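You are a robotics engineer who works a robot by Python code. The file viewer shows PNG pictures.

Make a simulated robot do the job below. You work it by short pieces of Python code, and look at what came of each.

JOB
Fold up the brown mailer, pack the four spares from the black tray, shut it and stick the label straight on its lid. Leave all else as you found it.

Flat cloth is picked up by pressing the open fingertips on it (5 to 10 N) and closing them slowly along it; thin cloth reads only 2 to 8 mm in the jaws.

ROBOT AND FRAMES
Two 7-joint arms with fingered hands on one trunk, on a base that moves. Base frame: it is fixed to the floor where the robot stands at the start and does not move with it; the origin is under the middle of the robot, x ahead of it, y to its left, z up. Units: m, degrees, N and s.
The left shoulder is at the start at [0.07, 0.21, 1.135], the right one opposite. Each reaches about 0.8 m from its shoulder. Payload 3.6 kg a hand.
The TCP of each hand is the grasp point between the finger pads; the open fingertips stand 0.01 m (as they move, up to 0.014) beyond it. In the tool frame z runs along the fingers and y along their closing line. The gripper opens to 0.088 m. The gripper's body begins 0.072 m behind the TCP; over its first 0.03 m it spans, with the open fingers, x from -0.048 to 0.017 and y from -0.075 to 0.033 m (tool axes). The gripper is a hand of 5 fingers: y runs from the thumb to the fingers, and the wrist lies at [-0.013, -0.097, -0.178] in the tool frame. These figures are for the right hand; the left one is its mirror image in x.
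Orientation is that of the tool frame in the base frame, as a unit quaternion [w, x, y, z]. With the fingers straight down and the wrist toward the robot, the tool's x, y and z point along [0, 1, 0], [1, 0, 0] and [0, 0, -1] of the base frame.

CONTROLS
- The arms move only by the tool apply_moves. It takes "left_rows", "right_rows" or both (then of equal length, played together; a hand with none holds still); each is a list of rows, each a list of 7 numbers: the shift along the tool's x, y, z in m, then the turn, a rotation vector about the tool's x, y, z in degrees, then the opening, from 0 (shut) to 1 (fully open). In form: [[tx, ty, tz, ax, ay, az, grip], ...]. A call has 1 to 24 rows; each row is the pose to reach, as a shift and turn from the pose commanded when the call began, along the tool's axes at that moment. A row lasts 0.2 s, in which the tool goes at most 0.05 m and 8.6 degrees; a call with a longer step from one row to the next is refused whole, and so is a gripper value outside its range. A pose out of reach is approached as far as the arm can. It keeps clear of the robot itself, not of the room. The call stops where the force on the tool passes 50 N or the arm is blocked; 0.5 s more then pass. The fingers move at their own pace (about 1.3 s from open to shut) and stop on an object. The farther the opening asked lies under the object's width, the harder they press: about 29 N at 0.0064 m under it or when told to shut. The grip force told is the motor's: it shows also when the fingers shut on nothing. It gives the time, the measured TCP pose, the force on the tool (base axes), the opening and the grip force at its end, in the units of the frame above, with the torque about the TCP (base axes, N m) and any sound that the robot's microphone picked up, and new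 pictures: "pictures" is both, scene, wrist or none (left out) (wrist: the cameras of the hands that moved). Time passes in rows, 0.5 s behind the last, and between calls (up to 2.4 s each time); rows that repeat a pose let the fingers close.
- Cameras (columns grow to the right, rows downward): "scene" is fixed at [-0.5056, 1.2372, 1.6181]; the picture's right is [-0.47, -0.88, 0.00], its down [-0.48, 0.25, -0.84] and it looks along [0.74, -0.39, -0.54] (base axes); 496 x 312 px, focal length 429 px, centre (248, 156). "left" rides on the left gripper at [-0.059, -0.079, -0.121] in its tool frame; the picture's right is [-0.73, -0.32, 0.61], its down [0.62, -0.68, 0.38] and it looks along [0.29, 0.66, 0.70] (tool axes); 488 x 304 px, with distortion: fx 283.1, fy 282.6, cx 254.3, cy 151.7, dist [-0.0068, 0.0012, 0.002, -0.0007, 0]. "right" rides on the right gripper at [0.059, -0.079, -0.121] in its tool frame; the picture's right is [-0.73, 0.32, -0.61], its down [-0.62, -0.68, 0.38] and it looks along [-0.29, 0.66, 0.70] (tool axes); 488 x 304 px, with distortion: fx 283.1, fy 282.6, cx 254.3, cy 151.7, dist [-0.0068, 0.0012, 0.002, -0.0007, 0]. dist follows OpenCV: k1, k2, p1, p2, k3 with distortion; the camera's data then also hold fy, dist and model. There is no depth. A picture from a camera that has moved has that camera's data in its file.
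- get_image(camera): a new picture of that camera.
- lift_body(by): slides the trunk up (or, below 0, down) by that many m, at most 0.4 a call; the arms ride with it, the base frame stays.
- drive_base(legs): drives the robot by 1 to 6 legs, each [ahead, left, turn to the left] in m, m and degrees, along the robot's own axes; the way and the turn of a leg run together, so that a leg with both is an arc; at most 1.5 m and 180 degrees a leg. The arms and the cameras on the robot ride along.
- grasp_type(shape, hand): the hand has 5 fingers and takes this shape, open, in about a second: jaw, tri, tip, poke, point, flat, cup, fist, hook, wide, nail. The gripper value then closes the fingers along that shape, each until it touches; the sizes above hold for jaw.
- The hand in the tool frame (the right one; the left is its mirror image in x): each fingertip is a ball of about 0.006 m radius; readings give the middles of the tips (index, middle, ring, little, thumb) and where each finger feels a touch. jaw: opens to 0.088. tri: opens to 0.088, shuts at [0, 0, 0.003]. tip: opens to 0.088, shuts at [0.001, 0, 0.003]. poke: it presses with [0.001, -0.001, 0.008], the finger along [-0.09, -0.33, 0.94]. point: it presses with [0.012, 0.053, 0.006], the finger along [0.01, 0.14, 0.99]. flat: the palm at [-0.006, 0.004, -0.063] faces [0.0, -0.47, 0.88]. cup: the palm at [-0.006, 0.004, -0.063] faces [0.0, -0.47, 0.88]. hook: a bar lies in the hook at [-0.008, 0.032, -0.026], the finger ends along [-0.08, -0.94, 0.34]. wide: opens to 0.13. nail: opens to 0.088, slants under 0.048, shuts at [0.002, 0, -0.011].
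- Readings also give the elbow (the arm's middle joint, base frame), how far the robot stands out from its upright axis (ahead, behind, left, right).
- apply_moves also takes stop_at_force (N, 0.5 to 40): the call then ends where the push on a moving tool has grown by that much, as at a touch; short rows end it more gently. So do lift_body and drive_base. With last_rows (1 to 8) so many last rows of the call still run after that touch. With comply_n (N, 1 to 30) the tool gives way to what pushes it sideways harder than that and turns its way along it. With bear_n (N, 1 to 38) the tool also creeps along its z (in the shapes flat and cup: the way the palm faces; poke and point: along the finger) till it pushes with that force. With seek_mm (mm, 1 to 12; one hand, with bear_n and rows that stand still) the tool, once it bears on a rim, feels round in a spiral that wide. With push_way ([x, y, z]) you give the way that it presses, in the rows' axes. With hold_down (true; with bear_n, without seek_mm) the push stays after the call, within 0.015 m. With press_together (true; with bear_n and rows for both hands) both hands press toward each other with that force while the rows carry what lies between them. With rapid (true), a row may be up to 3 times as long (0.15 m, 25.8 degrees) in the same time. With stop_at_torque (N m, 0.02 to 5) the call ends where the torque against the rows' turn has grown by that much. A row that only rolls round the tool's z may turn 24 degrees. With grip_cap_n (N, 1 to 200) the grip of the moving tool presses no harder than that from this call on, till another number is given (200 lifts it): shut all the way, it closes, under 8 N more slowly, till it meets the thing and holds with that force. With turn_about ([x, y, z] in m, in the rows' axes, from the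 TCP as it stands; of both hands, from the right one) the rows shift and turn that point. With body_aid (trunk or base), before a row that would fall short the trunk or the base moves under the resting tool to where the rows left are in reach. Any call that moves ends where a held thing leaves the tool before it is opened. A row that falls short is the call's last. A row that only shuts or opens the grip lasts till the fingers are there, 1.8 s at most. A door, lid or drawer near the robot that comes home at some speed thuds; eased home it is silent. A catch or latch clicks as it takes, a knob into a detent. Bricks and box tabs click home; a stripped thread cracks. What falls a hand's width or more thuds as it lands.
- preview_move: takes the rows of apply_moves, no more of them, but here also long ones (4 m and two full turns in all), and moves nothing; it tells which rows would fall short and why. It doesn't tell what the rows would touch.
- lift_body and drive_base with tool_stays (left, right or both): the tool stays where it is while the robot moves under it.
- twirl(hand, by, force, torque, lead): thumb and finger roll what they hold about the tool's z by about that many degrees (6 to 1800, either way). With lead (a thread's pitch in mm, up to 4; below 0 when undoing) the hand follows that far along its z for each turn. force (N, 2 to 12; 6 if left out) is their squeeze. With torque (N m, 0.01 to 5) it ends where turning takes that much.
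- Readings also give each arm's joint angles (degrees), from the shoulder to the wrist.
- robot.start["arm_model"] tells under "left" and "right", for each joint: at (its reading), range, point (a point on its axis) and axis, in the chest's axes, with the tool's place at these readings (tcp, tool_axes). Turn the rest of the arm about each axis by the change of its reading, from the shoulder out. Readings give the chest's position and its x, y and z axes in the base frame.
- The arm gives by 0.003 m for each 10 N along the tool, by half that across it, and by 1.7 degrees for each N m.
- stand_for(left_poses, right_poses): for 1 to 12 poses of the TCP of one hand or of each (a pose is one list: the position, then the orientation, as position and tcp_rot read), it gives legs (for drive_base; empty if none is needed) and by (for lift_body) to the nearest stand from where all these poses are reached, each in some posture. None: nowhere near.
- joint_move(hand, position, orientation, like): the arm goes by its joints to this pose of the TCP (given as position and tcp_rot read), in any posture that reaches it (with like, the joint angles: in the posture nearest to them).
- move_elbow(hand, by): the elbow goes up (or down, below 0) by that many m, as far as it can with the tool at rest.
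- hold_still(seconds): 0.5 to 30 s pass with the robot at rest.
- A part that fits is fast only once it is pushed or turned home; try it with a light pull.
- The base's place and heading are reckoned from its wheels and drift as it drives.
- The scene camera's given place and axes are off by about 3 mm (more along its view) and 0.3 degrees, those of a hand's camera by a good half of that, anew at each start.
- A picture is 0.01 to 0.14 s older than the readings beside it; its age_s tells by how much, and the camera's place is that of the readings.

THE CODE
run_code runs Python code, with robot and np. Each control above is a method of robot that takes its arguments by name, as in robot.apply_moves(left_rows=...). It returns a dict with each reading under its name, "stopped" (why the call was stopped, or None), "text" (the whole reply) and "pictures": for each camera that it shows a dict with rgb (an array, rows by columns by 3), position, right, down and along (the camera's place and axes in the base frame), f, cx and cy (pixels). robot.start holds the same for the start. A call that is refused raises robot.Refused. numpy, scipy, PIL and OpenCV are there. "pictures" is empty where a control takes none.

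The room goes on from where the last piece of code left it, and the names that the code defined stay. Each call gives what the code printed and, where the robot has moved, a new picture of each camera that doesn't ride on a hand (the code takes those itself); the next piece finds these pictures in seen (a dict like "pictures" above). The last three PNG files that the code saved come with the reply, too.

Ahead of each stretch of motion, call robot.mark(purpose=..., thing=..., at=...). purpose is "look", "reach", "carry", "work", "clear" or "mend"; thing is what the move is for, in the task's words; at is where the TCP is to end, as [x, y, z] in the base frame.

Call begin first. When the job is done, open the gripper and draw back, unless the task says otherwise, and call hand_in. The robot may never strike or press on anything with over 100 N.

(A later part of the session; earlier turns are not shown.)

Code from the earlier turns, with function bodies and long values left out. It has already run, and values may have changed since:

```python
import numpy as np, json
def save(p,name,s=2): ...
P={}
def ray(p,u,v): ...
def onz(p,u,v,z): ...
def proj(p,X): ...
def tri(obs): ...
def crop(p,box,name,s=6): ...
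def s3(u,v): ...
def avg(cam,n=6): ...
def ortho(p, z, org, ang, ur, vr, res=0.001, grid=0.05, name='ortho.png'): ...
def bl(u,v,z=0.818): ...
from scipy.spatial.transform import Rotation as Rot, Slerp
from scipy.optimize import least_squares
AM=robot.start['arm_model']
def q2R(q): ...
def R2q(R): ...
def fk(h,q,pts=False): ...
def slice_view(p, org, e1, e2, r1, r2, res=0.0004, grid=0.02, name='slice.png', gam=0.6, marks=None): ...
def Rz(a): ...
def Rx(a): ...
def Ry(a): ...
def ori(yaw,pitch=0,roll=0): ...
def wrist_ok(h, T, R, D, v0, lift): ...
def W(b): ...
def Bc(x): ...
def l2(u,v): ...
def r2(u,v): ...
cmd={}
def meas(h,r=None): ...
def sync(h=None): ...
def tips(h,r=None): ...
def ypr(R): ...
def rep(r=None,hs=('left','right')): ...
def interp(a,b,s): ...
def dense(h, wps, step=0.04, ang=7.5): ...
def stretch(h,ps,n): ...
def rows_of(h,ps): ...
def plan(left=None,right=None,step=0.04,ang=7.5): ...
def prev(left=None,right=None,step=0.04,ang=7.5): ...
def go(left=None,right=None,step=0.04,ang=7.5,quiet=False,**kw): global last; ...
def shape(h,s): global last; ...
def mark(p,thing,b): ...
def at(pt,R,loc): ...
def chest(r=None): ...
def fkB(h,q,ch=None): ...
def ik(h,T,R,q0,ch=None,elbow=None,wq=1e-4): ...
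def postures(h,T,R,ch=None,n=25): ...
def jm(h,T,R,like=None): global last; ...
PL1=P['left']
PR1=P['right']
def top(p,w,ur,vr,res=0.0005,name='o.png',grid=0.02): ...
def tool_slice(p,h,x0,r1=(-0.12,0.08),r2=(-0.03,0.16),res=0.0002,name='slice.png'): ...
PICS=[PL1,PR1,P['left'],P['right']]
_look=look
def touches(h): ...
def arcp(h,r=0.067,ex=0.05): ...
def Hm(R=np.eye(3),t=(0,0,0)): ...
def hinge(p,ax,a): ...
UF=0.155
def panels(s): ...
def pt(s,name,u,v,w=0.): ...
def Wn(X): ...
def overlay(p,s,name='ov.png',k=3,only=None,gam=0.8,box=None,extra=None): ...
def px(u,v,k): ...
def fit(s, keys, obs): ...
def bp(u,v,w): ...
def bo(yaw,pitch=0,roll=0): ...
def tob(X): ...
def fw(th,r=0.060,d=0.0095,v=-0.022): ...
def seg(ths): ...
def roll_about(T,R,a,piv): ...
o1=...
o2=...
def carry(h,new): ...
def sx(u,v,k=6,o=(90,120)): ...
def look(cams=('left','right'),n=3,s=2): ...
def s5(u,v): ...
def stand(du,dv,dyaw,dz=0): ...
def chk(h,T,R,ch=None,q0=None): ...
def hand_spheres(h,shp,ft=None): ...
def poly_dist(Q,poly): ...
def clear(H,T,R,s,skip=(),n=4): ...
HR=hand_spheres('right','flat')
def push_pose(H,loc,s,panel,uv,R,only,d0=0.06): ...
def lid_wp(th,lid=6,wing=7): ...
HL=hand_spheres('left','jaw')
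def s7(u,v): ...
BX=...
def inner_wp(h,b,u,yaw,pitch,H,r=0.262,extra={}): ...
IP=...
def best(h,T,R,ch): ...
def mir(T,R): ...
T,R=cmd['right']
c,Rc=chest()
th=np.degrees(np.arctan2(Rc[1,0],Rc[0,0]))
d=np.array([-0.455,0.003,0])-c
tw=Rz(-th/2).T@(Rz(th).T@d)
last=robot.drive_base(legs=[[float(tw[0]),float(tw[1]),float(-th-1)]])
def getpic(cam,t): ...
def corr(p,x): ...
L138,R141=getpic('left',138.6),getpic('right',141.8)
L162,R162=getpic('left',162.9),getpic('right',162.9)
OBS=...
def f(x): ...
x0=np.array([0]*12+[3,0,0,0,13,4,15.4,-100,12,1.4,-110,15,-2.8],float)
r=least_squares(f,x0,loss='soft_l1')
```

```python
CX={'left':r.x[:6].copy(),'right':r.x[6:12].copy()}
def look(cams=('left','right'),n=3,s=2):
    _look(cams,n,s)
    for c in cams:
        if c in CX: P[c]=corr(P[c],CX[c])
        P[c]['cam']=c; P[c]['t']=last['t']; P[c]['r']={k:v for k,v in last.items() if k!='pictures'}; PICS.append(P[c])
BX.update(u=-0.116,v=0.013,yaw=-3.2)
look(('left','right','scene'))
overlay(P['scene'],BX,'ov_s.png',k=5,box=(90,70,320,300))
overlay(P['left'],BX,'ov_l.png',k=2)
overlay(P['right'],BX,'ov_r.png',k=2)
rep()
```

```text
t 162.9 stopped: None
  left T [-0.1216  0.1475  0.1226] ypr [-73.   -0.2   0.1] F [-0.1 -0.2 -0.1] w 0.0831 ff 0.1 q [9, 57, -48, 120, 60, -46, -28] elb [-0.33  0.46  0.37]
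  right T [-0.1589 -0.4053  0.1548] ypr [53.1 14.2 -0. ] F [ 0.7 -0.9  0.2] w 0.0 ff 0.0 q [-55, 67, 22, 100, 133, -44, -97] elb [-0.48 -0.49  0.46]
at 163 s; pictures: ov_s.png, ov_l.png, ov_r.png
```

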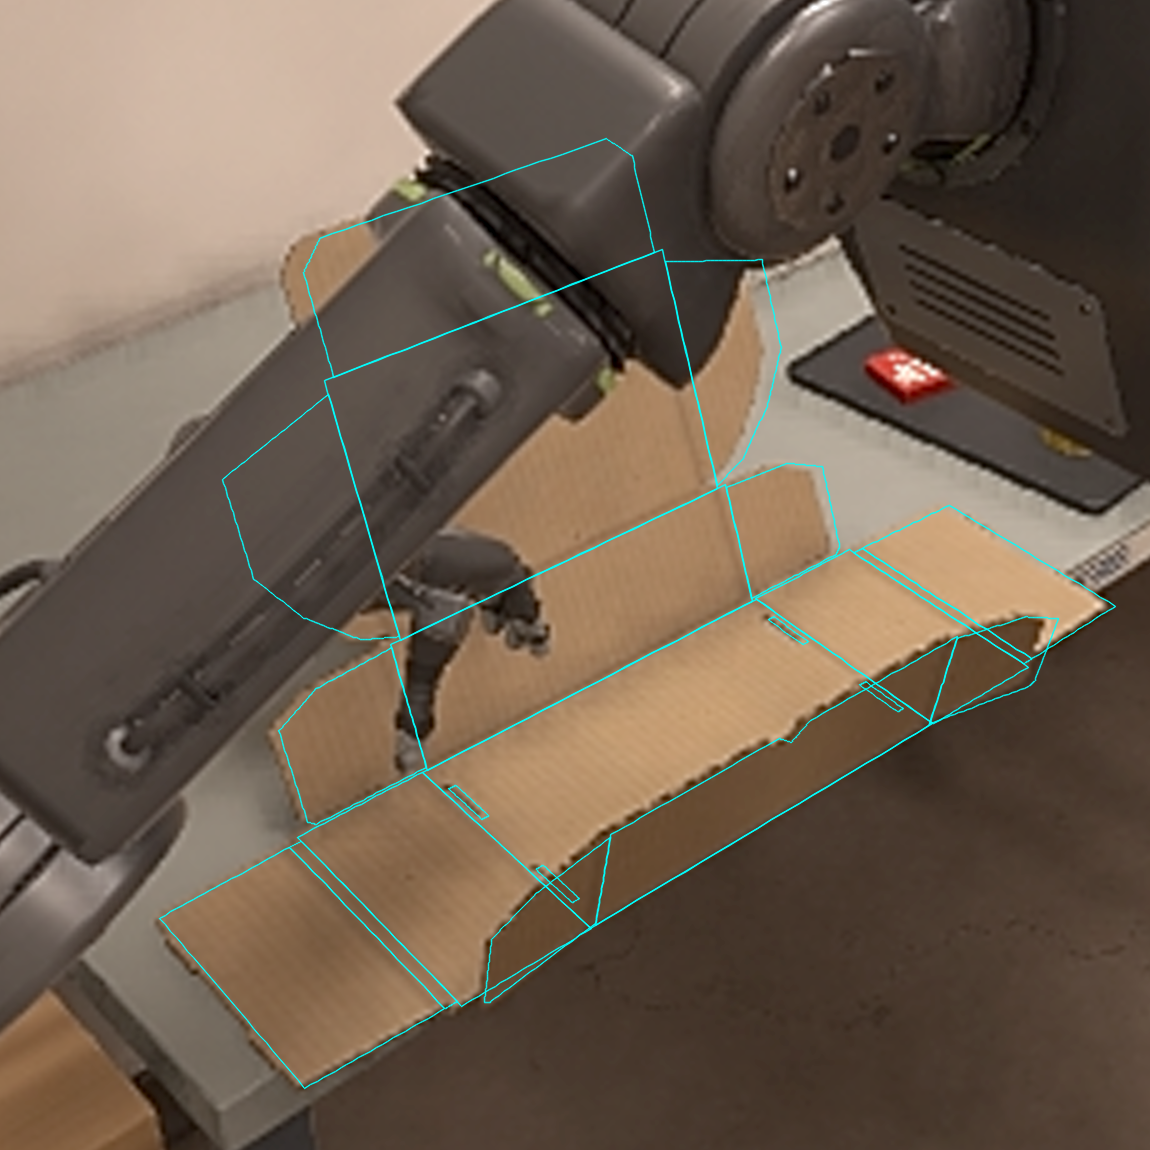

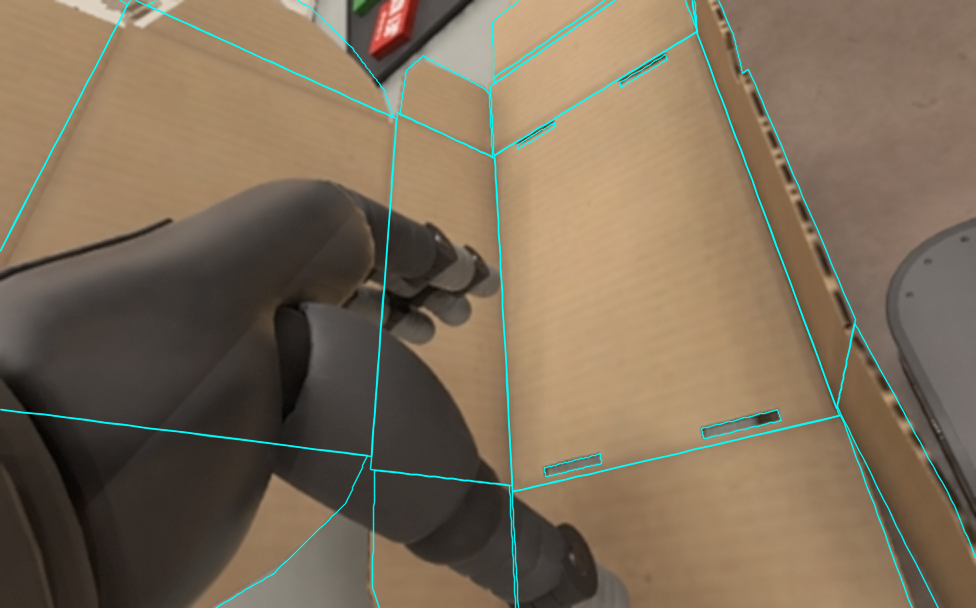

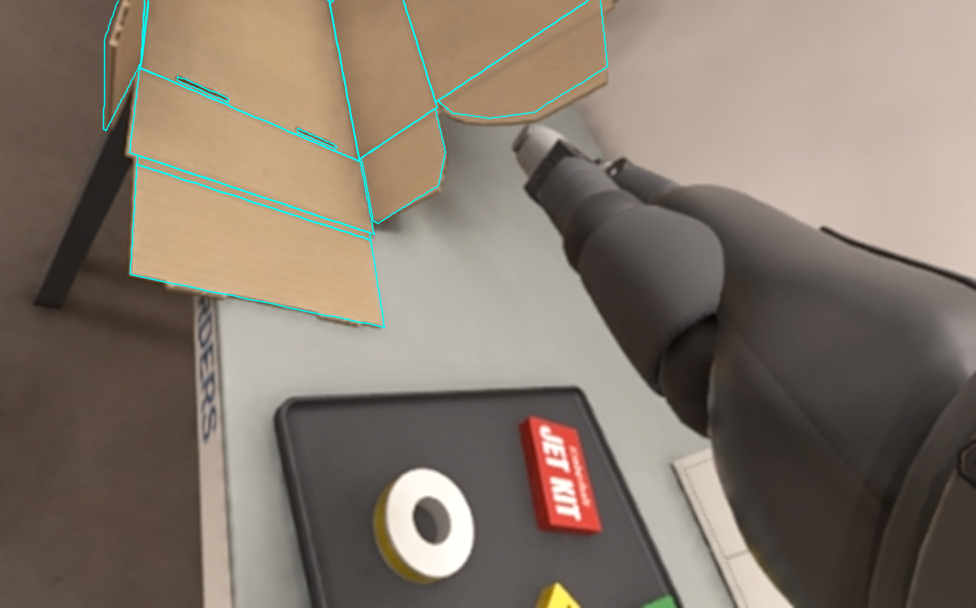

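```python
BX['lid']=-4
def edge_u(v): return -0.155+(v-0.26)/(-0.51)*(-0.007)
def tabclear(H,T,R):
    X=np.array(T)+H[0]@R.T
    du=np.maximum(0,edge_u(X[:,1])-X[:,0]); dw=np.maximum(0,X[:,2]); dv=np.maximum(0,X[:,1]-0.33)
    d=np.sqrt(du**2+dw**2+dv**2)-H[1]; i=d.argmin(); return round(float(d[i]),4),H[2][i]
def hh(H1,T1,R1,H2,T2,R2):
    A=np.array(T1)+H1[0]@R1.T; B=np.array(T2)+H2[0]@R2.T
    D=np.linalg.norm(A[:,None]-B[None],axis=2)-H1[1][:,None]-H2[1][None]; i,j=np.unravel_index(D.argmin(),D.shape); return round(float(D[i,j]),4),H1[2][i],H2[2][j]
RL=bo(-90,0); TH_=bp(-0.008,-0.118,0.013)
q=None
for a in IP:
    T,R,c,s=inner_wp('right',*a,HR)
    print(a,T.round(3),c[2],c[3][:2],'| tab',tabclear(HR,T,R),'| oth',[x[:3] for x in clear(HR,T,R,s,skip=('iR',),n=3) if x[1]!='table'][:1],'| hh',hh(HR,T,R,HL,TH_,RL)[0],'| L-iR',[x[0] for x in clear(HL,TH_,RL,s,n=20) if x[1]=='iR'])
    q=chk('right',T,R,None,q)
print(clear(HL,TH_,RL,BX,n=6)); chk('left',TH_,RL)
print(AM['right']['range'])
```

```text
(0, -0.058, 45, 12) [-0.256 -0.294 -0.058] f1_0.6 [-0.075, -0.279] | tab (0.0153, 'f2_1.0') | oth [(0.0492, 'sR', 'f0_1.0')] | hh 0.1127 | L-iR [0.0451]
right [-37, 33, -5, 81, 117, -31, -115] 0.0 [-0.53 -0.37  0.32]
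(8, -0.057, 45, 12) [-0.256 -0.297 -0.047] f1_0.6 [-0.074, -0.281] | tab (0.0145, 'f2_1.0') | oth [(0.0488, 'sR', 'f0_1.0')] | hh 0.1122 | L-iR [0.0449]
right [-38, 34, -5, 84, 117, -30, -113] 0.0 [-0.53 -0.38  0.33]
(17, -0.052, 48, 12) [-0.248 -0.302 -0.034] f1_0.6 [-0.068, -0.285] | tab (0.0085, 'f2_1.0') | oth [(0.0495, 'sR', 'f0_1.0')] | hh 0.1074 | L-iR [0.0446]
right [-38, 38, -6, 87, 116, -31, -110] 0.0 [-0.53 -0.39  0.34]
(28, -0.042, 55, 11) [-0.232 -0.31  -0.019] f0_0.6 [-0.073, -0.286] | tab (0.0062, 'f2_1.0') | oth [(0.053, 'sR', 'f0_1.0')] | hh 0.0994 | L-iR [0.0441]
right [-35, 44, -8, 88, 114, -35, -107] 0.0 [-0.5  -0.42  0.35]
(40, -0.03, 63, 10) [-0.21  -0.311  0.   ] f0_0.8 [-0.056, -0.283] | tab (0.0243, 'f2_1.0') | oth [(0.0526, 'sR', 'f1_1.0')] | hh 0.0848 | L-iR [0.0436]
right [-30, 49, -12, 90, 111, -39, -102] 0.0 [-0.48 -0.44  0.36]
(54, -0.018, 72, 8) [-0.187 -0.308  0.019] f1_1.0 [-0.018, -0.263] | tab (0.0407, 'f2_1.0') | oth [(0.0517, 'sR', 'f1_1.0')] | hh 0.0685 | L-iR [0.0429]
right [-23, 53, -17, 91, 105, -44, -97] 0.0 [-0.45 -0.45  0.36]
(68, -0.008, 80, 6) [-0.165 -0.303  0.032] f1_1.0 [-0.008, -0.263] | tab (0.0506, 'f1_1.0') | oth [(0.0519, 'sR', 'f1_1.0')] | hh 0.0562 | L-iR [0.0417]
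right [-14, 55, -21, 91, 100, -51, -94] 0.0 [-0.42 -0.45  0.36]
(82, 0, 86, 4) [-0.148 -0.293  0.042] f1_1.0 [0.0, -0.263] | tab (0.0572, 'f1_1.0') | oth [(0.0522, 'sR', 'f1_1.0')] | hh 0.0441 | L-iR [0.0356]
right [-8, 54, -25, 92, 95, -56, -92] 0.0 [-0.4  -0.45  0.36]
(96, 0, 90, 3) [-0.141 -0.28   0.046] f1_1.0 [0.0, -0.263] | tab (0.0605, 'f1_1.0') | oth [(0.0523, 'sR', 'f1_1.0')] | hh 0.0311 | L-iR [0.0258]
right [-4, 53, -27, 93, 92, -58, -90] 0.0 [-0.39 -0.45  0.35]
(112, 0, 90, 2) [-0.14  -0.264  0.047] f1_1.0 [0.0, -0.263] | tab (0.0598, 'f1_1.0') | oth [(0.0519, 'sR', 'f2_1.0')] | hh 0.0149 | L-iR [0.0117]
right [-3, 52, -29, 95, 88, -57, -85] 0.0 [-0.38 -0.45  0.35]
(128, 0, 90, 2) [-0.14  -0.247  0.042] f1_1.0 [0.0, -0.263] | tab (0.0544, 'f1_1.0') | oth [(0.0491, 'sR', 'f2_1.0')] | hh -0.002 | L-iR [-0.0067]
right [-2, 50, -31, 95, 86, -57, -83] 0.0 [-0.38 -0.44  0.34]
(144, 0, 90, 2) [-0.139 -0.234  0.032] f1_1.0 [0.0, -0.263] | tab (0.0449, 'f1_1.0') | oth [(0.0419, 'oR', 'f1_1.0')] | hh -0.0089 | L-iR [-0.0073]
right [-1, 48, -32, 94, 84, -56, -82] 0.0 [-0.38 -0.43  0.33]
(158, 0, 90, 2) [-0.138 -0.224  0.021] f1_1.0 [0.0, -0.263] | tab (0.0339, 'f1_1.0') | oth [(0.0309, 'oR', 'f1_1.0')] | hh -0.013 | L-iR [-0.0066]
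right [-1, 46, -33, 93, 82, -56, -83] 0.0 [-0.38 -0.42  0.32]
(170, 0, 90, 2) [-0.138 -0.218  0.01 ] f1_1.0 [0.0, -0.263] | tab (0.0229, 'f1_1.0') | oth [(0.0199, 'oR', 'f1_1.0')] | hh -0.0102 | L-iR [-0.0063]
right [0, 44, -34, 90, 81, -55, -84] 0.0 [-0.37 -0.41  0.32]
(179, 0, 90, 2) [-0.138 -0.216  0.001] f1_1.0 [0.0, -0.263] | tab (0.0141, 'f1_1.0') | oth [(0.0111, 'oR', 'f1_1.0')] | hh -0.0099 | L-iR [-0.006]
right [0, 43, -34, 88, 81, -55, -85] 0.0 [-0.37 -0.41  0.31]
[(-0.0003, 'base', 'th_1.0', [-0.007, -0.085, 0.006]), (0.0002, 'oR', 'f0_1.0', [-0.013, -0.15, 0.006]), (0.0027, 'table', 'th_1.0'), (0.0392, 'sR', 'f1_0.8', [0.001, -0.161, 0.026]), (0.0451, 'iR', 'f1_0.8', [0.001, -0.161, 0.026]), (0.0475, 'ebR', 'f3_1.0', [0.082, -0.153, 0.053])]
left [22, 10, -67, 78, 49, -49, -42] 0.0 [-0.26  0.23  0.27]
[[-66.0, 170.0], [-23.0, 147.0], [-147.0, 147.0], [2.0, 144.0], [-164.0, 164.0], [-81.0, 81.0], [-172.0, 172.0]]
at 163 s; pictures: none, as the robot has not moved
```

```python
print(np.round(last['left_fingertips'],3).tolist())
HL=hand_spheres('left','jaw')
def interp(poses,n=8):
    out=[]
    for (T0,R0_),(T1,R1) in zip(poses[:-1],poses[1:]):
        rv=Rot.from_matrix(R0_.T@R1).as_rotvec()
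        for s in np.linspace(0,1,n,endpoint=False): out.append((np.array(T0)*(1-s)+np.array(T1)*s,R0_@Rot.from_rotvec(rv*s).as_matrix()))
    return out+[(np.array(poses[-1][0]),poses[-1][1])]
def pathclear(H,poses,s,skip=(),n=8):
    poses=[p[:2] for p in poses]
    for k in range(len(poses)-1):
        c=[];t=[]
        for T,R in interp(poses[k:k+2],n):
            c.append([x for x in clear(H,T,R,s,skip=skip,n=3) if x[1]!='table'][0]); t.append(tabclear(H,T,R))
        print('  seg',k,min(c),'tab',min(t))
W0=inner_wp('right',*IP[0],HR)
RA=[(np.array([-0.27,-0.37,0.05]),bo(47,13)),(np.array([-0.295,-0.33,-0.05]),bo(45,12)),(W0[0]+[-0.02,-0.018,-0.008],W0[1]),(W0[0]+[0,0,-0.006],W0[1])]
pathclear(HR,[cmd['right']]+RA,BX)
TH_=bp(-0.012,-0.116,0.013)
LA=[(bp(-0.012,-0.03,0.085),bo(-85,0)),(TH_+[0,0.01,0.025],RL),(TH_+[0,0,0.003],RL)]
pathclear(HL,[cmd['left']]+LA,BX)
print(clear(HL,TH_,RL,BX,n=6))
for b in (82,96,104,112): print(b,[x for x in clear(HL,TH_,RL,dict(BX,iR=b),n=20) if x[1]=='iR'])
prev(left=LA,right=RA)
```

```text
[[-0.005, 0.05, 0.003], [0.009, 0.05, 0.003], [0.023, 0.051, -0.0], [0.036, 0.049, -0.016], [0.0, -0.05, 0.001]]
  seg 0 (0.0928, 'iR', 'f1_1.0', [-0.069, -0.336, 0.082]) tab (0.0851, 'f2_1.0')
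  seg 1 (0.0238, 'iR', 'f1_1.0', [-0.091, -0.304, -0.007]) tab (0.0479, 'f2_1.0')
  seg 2 (0.0211, 'iR', 'f1_0.8', [-0.088, -0.292, -0.023]) tab (0.0351, 'f2_1.0')
  seg 3 (0.0046, 'iR', 'f1_0.5', [-0.081, -0.285, -0.01]) tab (0.0153, 'f2_1.0')
  seg 0 (0.0708, 'front', 'th_1.0', [-0.161, 0.101, 0.077]) tab (0.0763, 'f1_1.0')
  seg 1 (0.0263, 'oR', 'f1_1.0', [-0.003, -0.156, 0.032]) tab (0.0293, 'f1_1.0')
  seg 2 (0.0043, 'oR', 'f1_1.0', [-0.003, -0.166, 0.01]) tab (0.0073, 'f1_1.0')
[(0.0013, 'oR', 'f1_1.0', [-0.003, -0.166, 0.007]), (0.0026, 'base', 'th_1.0', [-0.012, -0.066, 0.009]), (0.0043, 'table', 'f1_1.0'), (0.0269, 'sR', 'f1_1.0', [-0.003, -0.166, 0.007]), (0.0338, 'iR', 'f1_1.0', [-0.003, -0.166, 0.007]), (0.046, 'front', 'cam', [-0.21, -0.031, 0.038])]
82 [(0.0301, 'iR', 'f1_0.8', [-0.003, -0.224, 0.037])]
96 [(0.0223, 'iR', 'f1_0.5', [-0.003, -0.25, 0.03])]
104 [(0.0155, 'iR', 'f1_0.5', [-0.003, -0.253, 0.023])]
112 [(0.0083, 'iR', 'f1_0.5', [-0.003, -0.256, 0.016])]
Traceback (most recent call last):
  File "code75", line 25, in <module>
    prev(left=LA,right=RA)
    ~~~~^^^^^^^^^^^^^^^^^^
  File "code10", line 47, in prev
    ps,n=plan(left,right,step,ang)
         ~~~~^^^^^^^^^^^^^^^^^^^^^
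  File "code10", line 43, in plan
    ps={h:dense(h,w,step,ang) for h,w in (('left',left),('right',right)) if w}
          ~~~~~^^^^^^^^^^^^^^
  File "code10", line 31, in dense
    out+=[interp(cur,nx,(i+1)/n) for i in range(n)]; cur=nx
          ~~~~~~^^^^^^^^^^^^^^^^
TypeError: interp() takes from 1 to 2 positional arguments but 3 were given
at 163 s; pictures: none, as the robot has not moved
```

```python
pinterp=interp
def interp(a,b,s):
    return (a[0]+(b[0]-a[0])*s, a[1]@Rot.from_rotvec(Rot.from_matrix(a[1].T@b[1]).as_rotvec()*s).as_matrix(), a[2]+(b[2]-a[2])*s)
def pathclear(H,poses,s,skip=(),n=8):
    poses=[p[:2] for p in poses]
    for k in range(len(poses)-1):
        c=[];t=[]
        for T,R in pinterp(poses[k:k+2],n):
            c.append([x for x in clear(H,T,R,s,skip=skip,n=3) if x[1]!='table'][0]); t.append(tabclear(H,T,R))
        print('  seg',k,min(c),'tab',min(t))
prev(left=LA,right=RA)
```

```text
9 rows; every row is in reach
left fingertips at the last pose, as now bent (base frame): [[0.354, 0.7, 0.835], [0.367, 0.704, 0.834], [0.381, 0.706, 0.837], [0.393, 0.711, 0.853], [0.335, 0.799, 0.835]]
right fingertips at the last pose, as now bent (base frame): [[0.316, 0.6, 0.794], [0.337, 0.598, 0.791], [0.347, 0.58, 0.789], [0.354, 0.555, 0.799], [0.275, 0.582, 0.804]]
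at 163 s; pictures: scene
```

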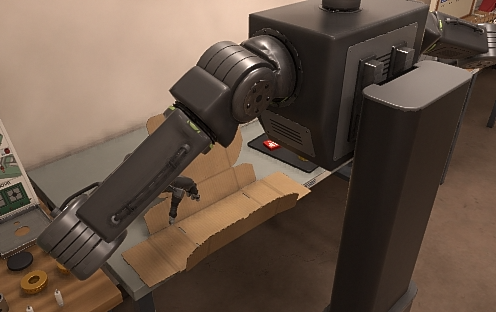

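```python
mark('reach','right side flap of the mailer',RA[-1][0])
go(left=LA,right=RA,step=0.035)
mark('work','hold the mailer down',TH_)
go(left=[(cmd['left'][0],RL)]*4,bear_n=26,hold_down=True)
look(('left','right','scene'))
overlay(P['left'],BX,'ov_l.png',k=2)
overlay(P['right'],BX,'ov_r.png',k=2)
print(last['left_touch'] if 'left_touch' in last else '')
```

```text
t 165.8 stopped: None
  left T [-0.1356 -0.1013  0.0148] ypr [-93.    0.1   0.1] F [ 0.1 -0.5 -1. ] w 0.0831 ff 0.1 q [22, 11, -68, 80, 48, -49, -41] elb [-0.26  0.24  0.27]
  right T [-0.2556 -0.2906 -0.0654] ypr [41.8 12.1  0.1] F [-0.5  0.5 -0.4] w 0.0 ff 0.2 q [-35, 29, -2, 79, 113, -35, -115] elb [-0.53 -0.35  0.31]
  | left joints allow a turn about the tool's z of: [80.0, -70.0]
  | right joints allow a turn about the tool's z of: [160.0, -270.0]
t 167.3 stopped: None
  left T [-0.135  -0.1023  0.0089] ypr [-93.    1.8   0.5] F [-0.3  4.9 23.3] w 0.0824 ff 0.1 q [21, 11, -67, 79, 50, -47, -44] elb [-0.26  0.24  0.27]
  right T [-0.2583 -0.2885 -0.0648] ypr [41.9 12.2 -0. ] F [-0.8  0.4  0.1] w 0.0 ff 0.0 q [-35, 29, -2, 79, 113, -35, -115] elb [-0.53 -0.35  0.31]
  | left_mean force: [-0.78, 2.47, 15.31]
  | left_still pressing with: 26
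  | left_touch: [-, [0.0068, 0.0515, 0.0093], -, -, [-0.0002, -0.0516, 0.0063]]
  | right_mean force: [0.07, 0.14, 0.16]
  | left joints allow a turn about the tool's z of: [70.0, -60.0]
[None, [0.0068, 0.0515, 0.0093], None, None, [-0.0002, -0.0516, 0.0063]]
at 167 s; pictures: scene, scene.png, ov_l.png, ov_r.png
```

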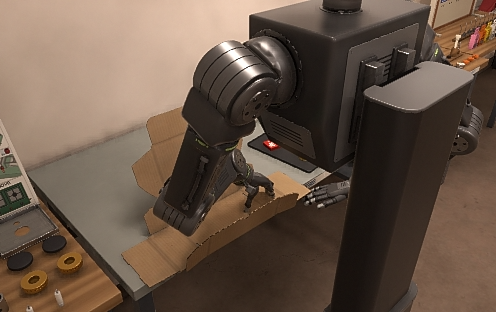

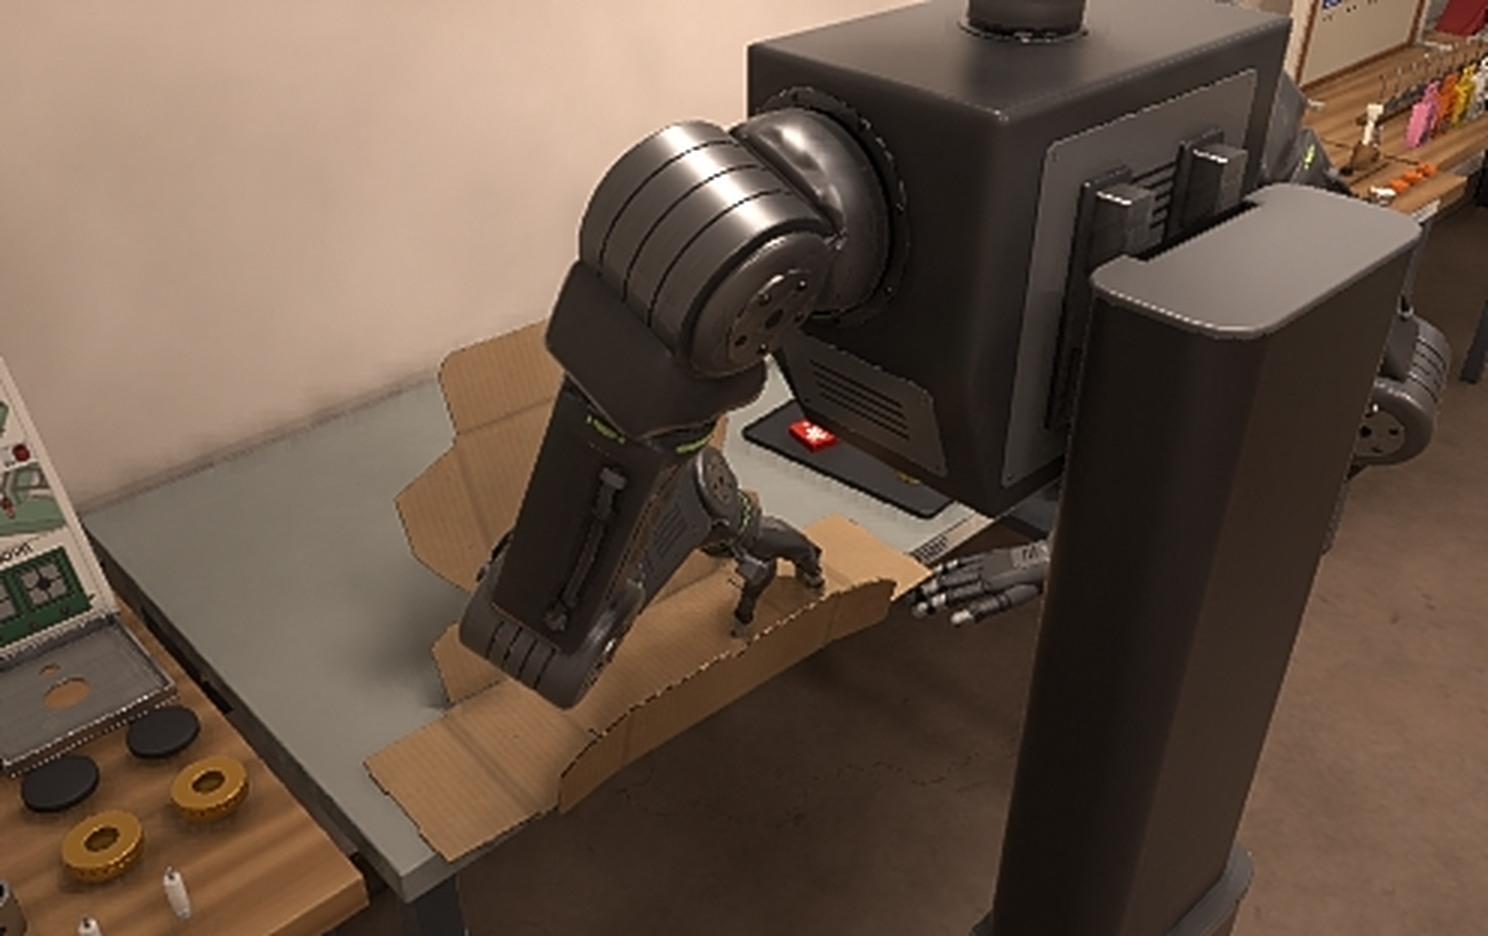

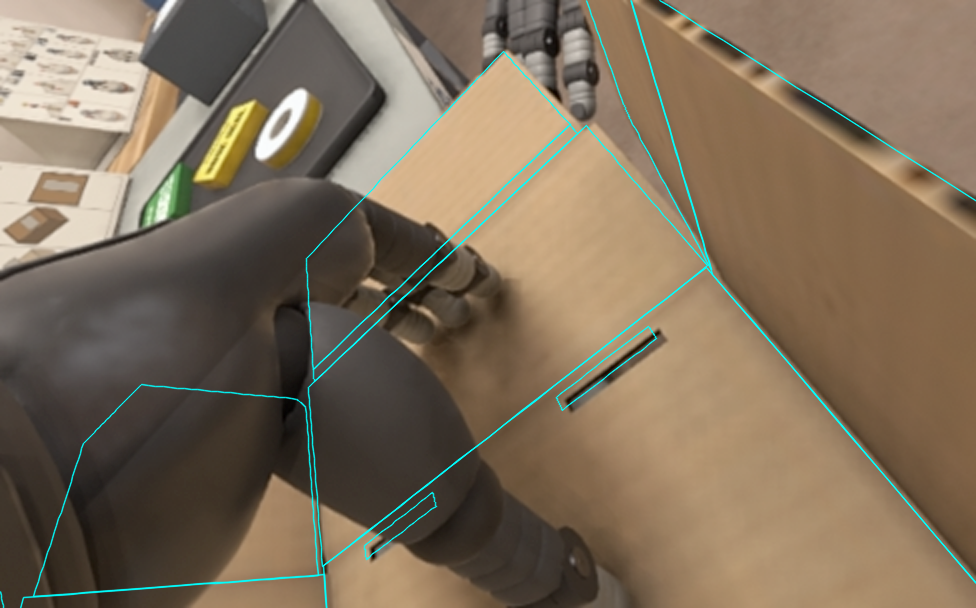

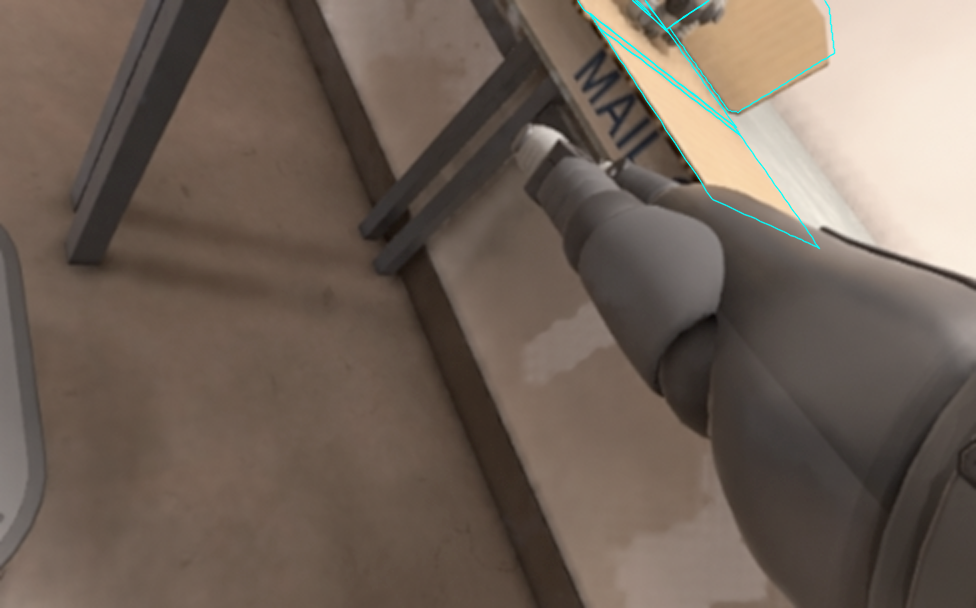

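```python
WP=[inner_wp('right',*a,HR) for a in IP]
mark('work','fold the right inner wall',WP[5][0])
go(right=[w[:2] for w in WP[:6]],step=0.012,ang=5)
look(('left','right','scene'))
overlay(P['left'],dict(BX,iR=54),'ov_l.png',k=2)
overlay(P['right'],dict(BX,iR=54),'ov_r.png',k=2)
overlay(P['scene'],dict(BX,iR=54),'ov_s.png',k=5,box=(190,100,360,250))
```

```text
t 170.4 stopped: None
  left T [-0.1346 -0.1025  0.0119] ypr [-93.1   1.8   0.6] F [-0.4  7.8 25.8] w 0.0803 ff 0.0 q [21, 11, -67, 79, 50, -47, -44] elb [-0.26  0.24  0.27]
  right T [-0.189  -0.306   0.0204] ypr [68.7  7.8 -0.1] F [-0.7 -2.  -1.1] w 0.0 ff 0.1 q [-24, 51, -13, 92, 102, -47, -96] elb [-0.45 -0.44  0.36]
  | left_still pressing with: 26
  | left_touch: [-, [0.007, 0.0535, 0.0104], -, -, [-0.0027, -0.0543, 0.006]]
  | right_touch: [[0.0138, 0.0876, -0.0199], [-0.0047, 0.0924, -0.0206], -, -, -]
  | right joints allow a turn about the tool's z of: [40.0, -210.0]
at 171 s; pictures: scene, ov_l.png, ov_r.png, ov_s.png
```

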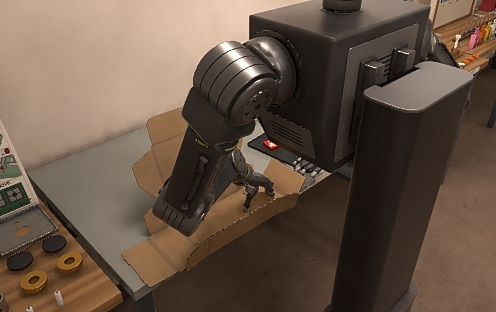

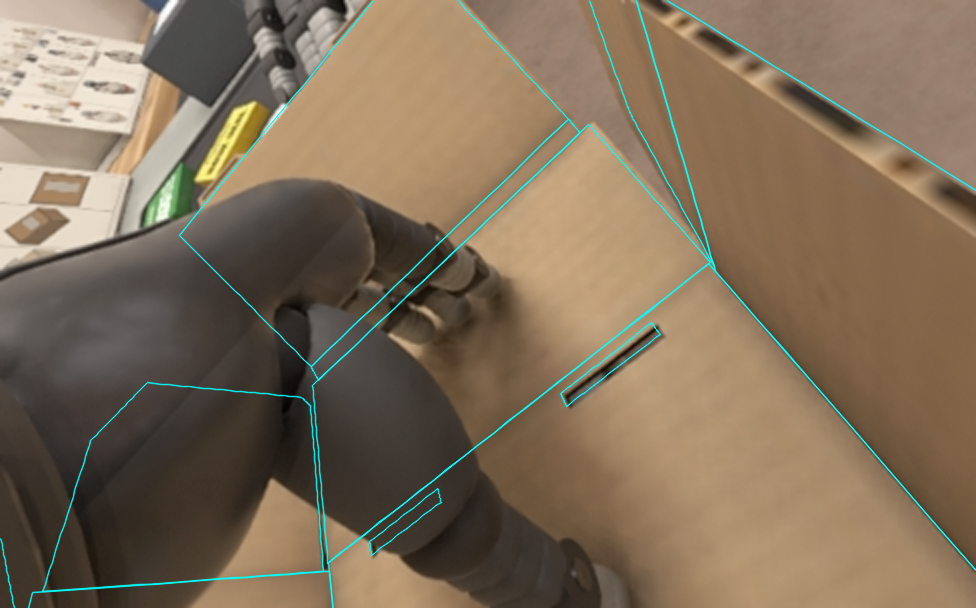

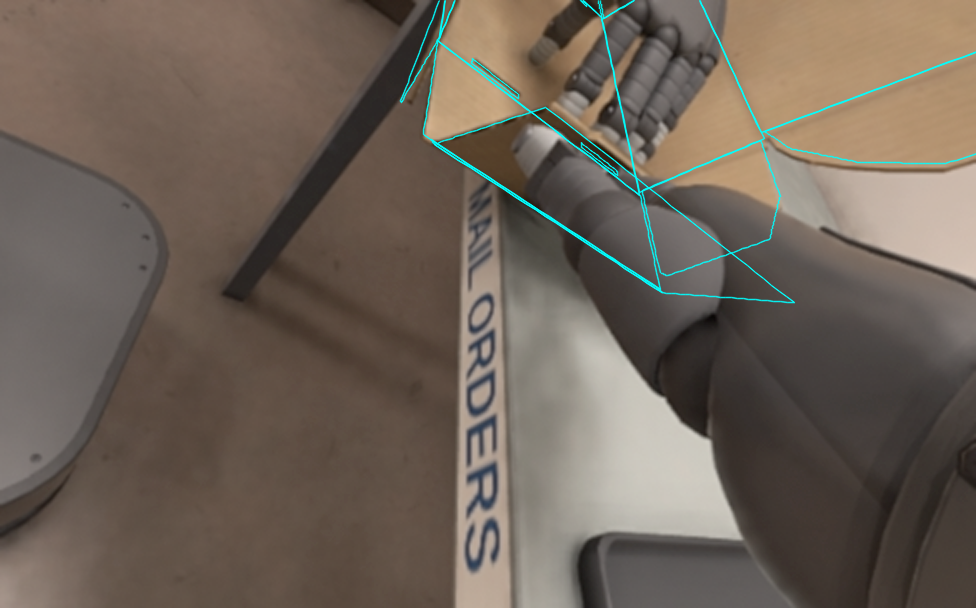

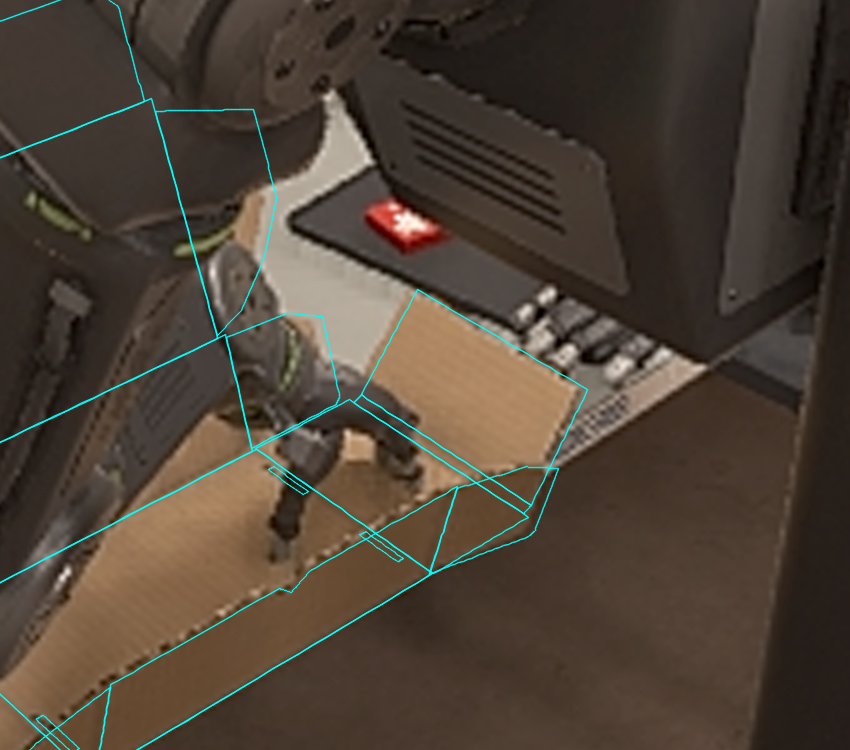

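```python
mark('work','fold the right inner wall',WP[9][0])
go(right=[w[:2] for w in WP[6:10]],step=0.015,ang=5)
look(('left','right'))
overlay(P['left'],dict(BX,iR=112),'ov_l.png',k=2)
overlay(P['right'],dict(BX,iR=112),'ov_r.png',k=2)
overlay(P['right'],None,'ov_r2.png',k=6,box=(190,20,300,100))
```

```text
t 174.2 stopped: None
  left T [-0.1346 -0.1026  0.0118] ypr [-93.1   1.7   0.6] F [-0.7  7.9 26.8] w 0.0801 ff 0.1 q [21, 11, -67, 79, 50, -47, -44] elb [-0.26  0.24  0.27]
  right T [-0.1397 -0.2629  0.0471] ypr [86.8  2.2 -0.1] F [-0.6 -0.7  0.1] w 0.0807 ff 0.0 q [-5, 51, -26, 94, 88, -60, -87] elb [-0.39 -0.44  0.34]
  | left_still pressing with: 26
  | left_touch: [-, [0.0069, 0.053, 0.0089], -, -, [-0.003, -0.0544, 0.0061]]
  | right_touch: [-, [-0.0081, 0.0969, -0.0171], -, -, -]
  | right joints allow a turn about the tool's z of: [120.0, -190.0]
at 175 s; pictures: scene, ov_l.png, ov_r.png, ov_r2.png
```

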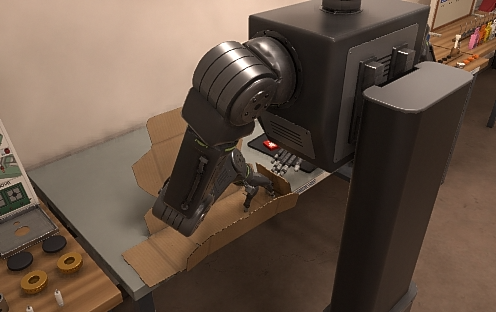

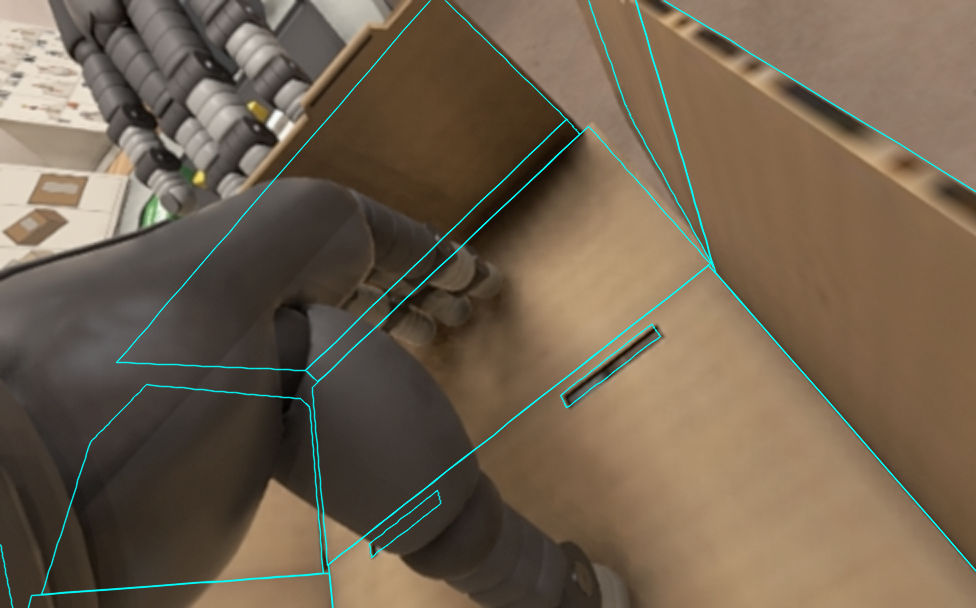

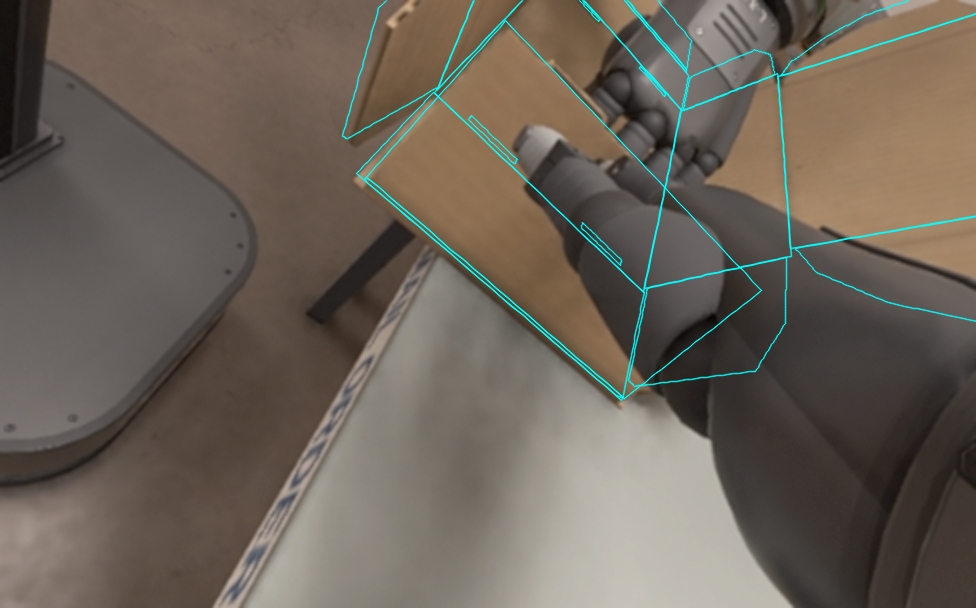

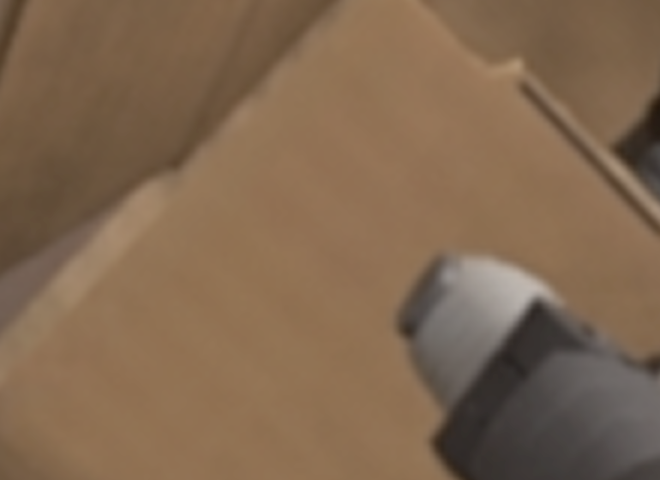

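```python
Rr=bo(90,2)
Tb=cmd['right'][0]+np.array([0,-0.075,-0.008])
mark('clear','right inner wall',Tb)
go(right=[(Tb,Rr)],step=0.025)
look(('left','right'))
overlay(P['left'],dict(BX,iR=60),'ov_l.png',k=2)
overlay(P['right'],dict(BX,iR=60),'ov_r.png',k=2)
```

```text
t 176.0 stopped: None
  left T [-0.1345 -0.1028  0.0117] ypr [-93.1   1.6   0.5] F [-0.8  8.  25.4] w 0.0801 ff 0.0 q [21, 11, -67, 79, 50, -47, -43] elb [-0.26  0.24  0.27]
  right T [-0.1403 -0.3377  0.0398] ypr [86.9  2.1 -0. ] F [-0.5  0.6 -0.3] w 0.0807 ff 0.1 q [-5, 54, -21, 84, 96, -64, -100] elb [-0.39 -0.45  0.36]
  | left_still pressing with: 26
  | left_touch: [-, [0.0075, 0.0531, 0.0098], -, -, [-0.0039, -0.0548, 0.0061]]
  | right joints allow a turn about the tool's z of: [140.0, -170.0]
at 176 s; pictures: scene, right.png, ov_l.png, ov_r.png
```

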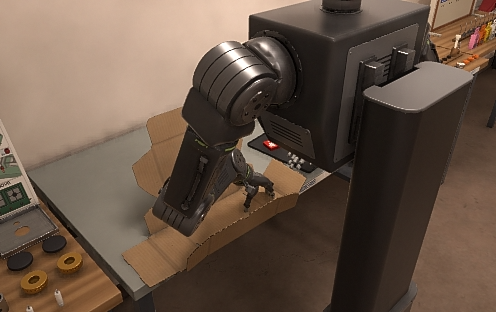

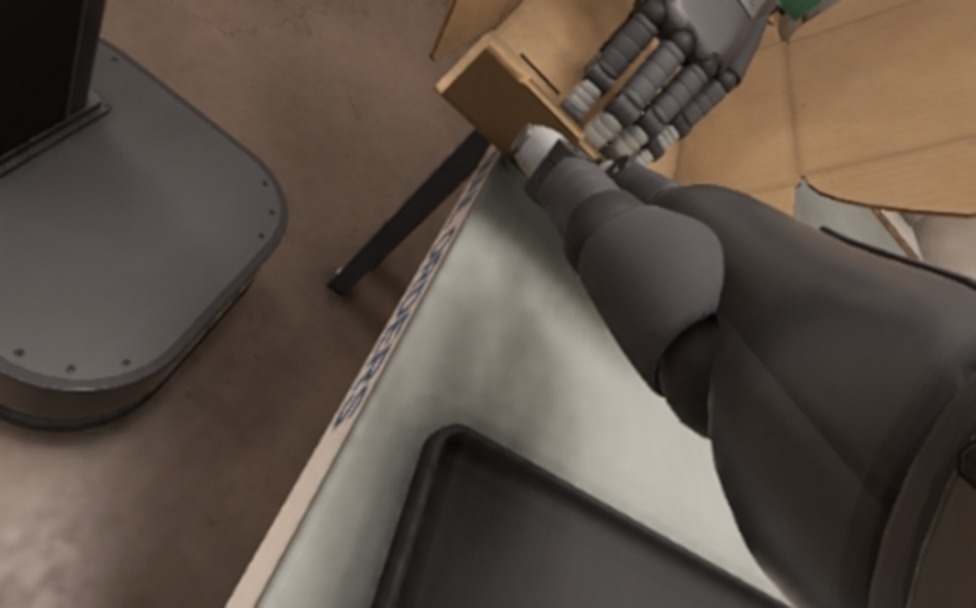

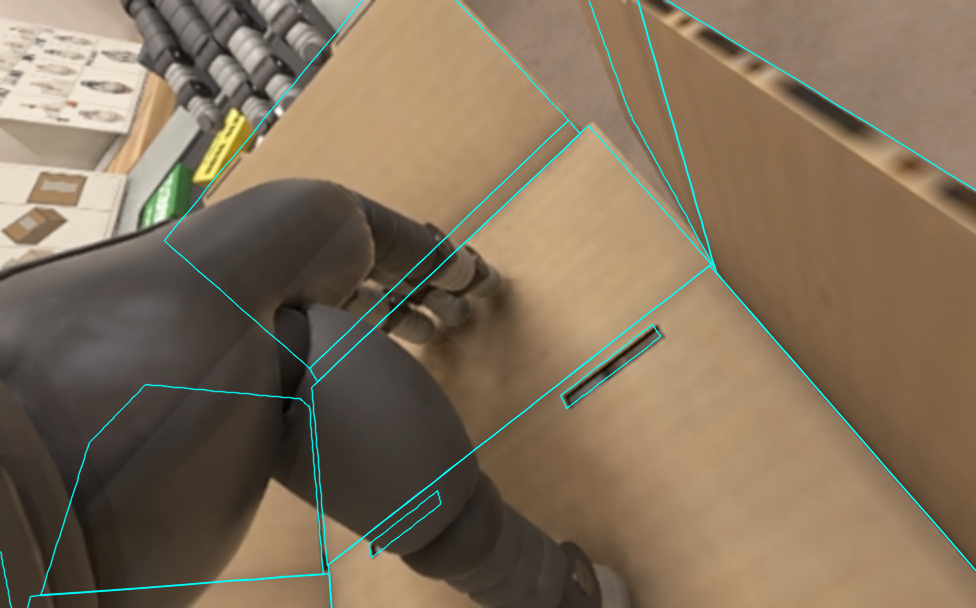

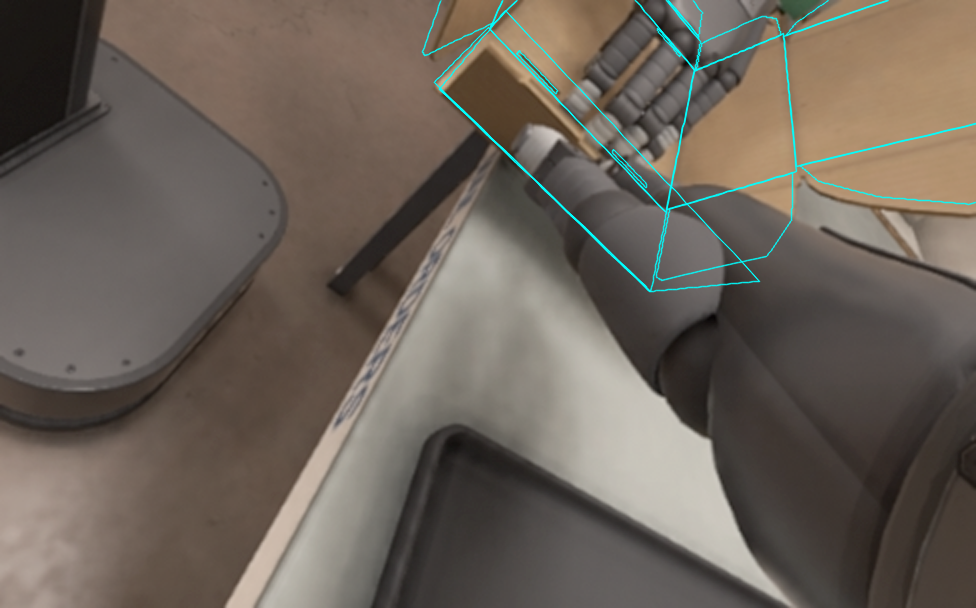

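```python
TH2=bp(-0.008,0.048,0.013)
T0=cmd['left'][0]
mark('reach','base of the mailer',TH2)
go(left=[(T0+[0,0.002,0.02],RL,None,0.02),(T0*0.5+TH2*0.5+[0,0,0.03],RL),(TH2+[0,-0.012,0.018],RL),(TH2+[0,0,0.007],RL,None,0.015)],step=0.04)
sync('left')
mark('work','hold the mailer down',TH2)
go(left=[(TH2+[0,0,0.002],RL)]*4,bear_n=22,hold_down=True)
look(('left','right','scene'))
s=dict(BX,iR=47)
overlay(P['left'],s,'ov_l.png',k=2)
overlay(P['right'],s,'ov_r.png',k=2)
```

```text
t 178.8 stopped: None
  left T [-0.1201  0.0622  0.0229] ypr [-93.1  -1.7  -0.6] F [0.8 0.5 0. ] w 0.0832 ff 0.1 q [19, 35, -62, 95, 64, -50, -53] elb [-0.28  0.37  0.3 ]
  right T [-0.1404 -0.3384  0.0387] ypr [86.9  2.1 -0. ] F [-0.8  0.   0.1] w 0.0807 ff 0.1 q [-5, 54, -21, 84, 96, -64, -100] elb [-0.39 -0.45  0.36]
  | left joints allow a turn about the tool's z of: [180.0, -110.0]
t 180.3 stopped: None
  left T [-0.1205  0.0612  0.0108] ypr [-93.3   1.5   0.8] F [-0.9  5.2 19.7] w 0.0801 ff 0.0 q [18, 35, -62, 91, 68, -46, -60] elb [-0.28  0.37  0.3 ]
  right T [-0.1397 -0.3384  0.0396] ypr [86.9  2.1 -0. ] F [-0.4  0.5  0.2] w 0.0807 ff 0.0 q [-5, 53, -21, 84, 96, -64, -100] elb [-0.39 -0.45  0.36]
  | left_mean force: [-1.01, 3.51, 16.99]
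  | left_still pressing with: 22
  | left_touch: [-, [0.0069, 0.0522, 0.0092], -, -, [-0.0007, -0.0522, 0.006]]
  | right_mean force: [-0.22, 0.21, -0.26]
  | left joints allow a turn about the tool's z of: [180.0, -90.0]
at 181 s; pictures: scene, scene.png, ov_l.png, ov_r.png
```

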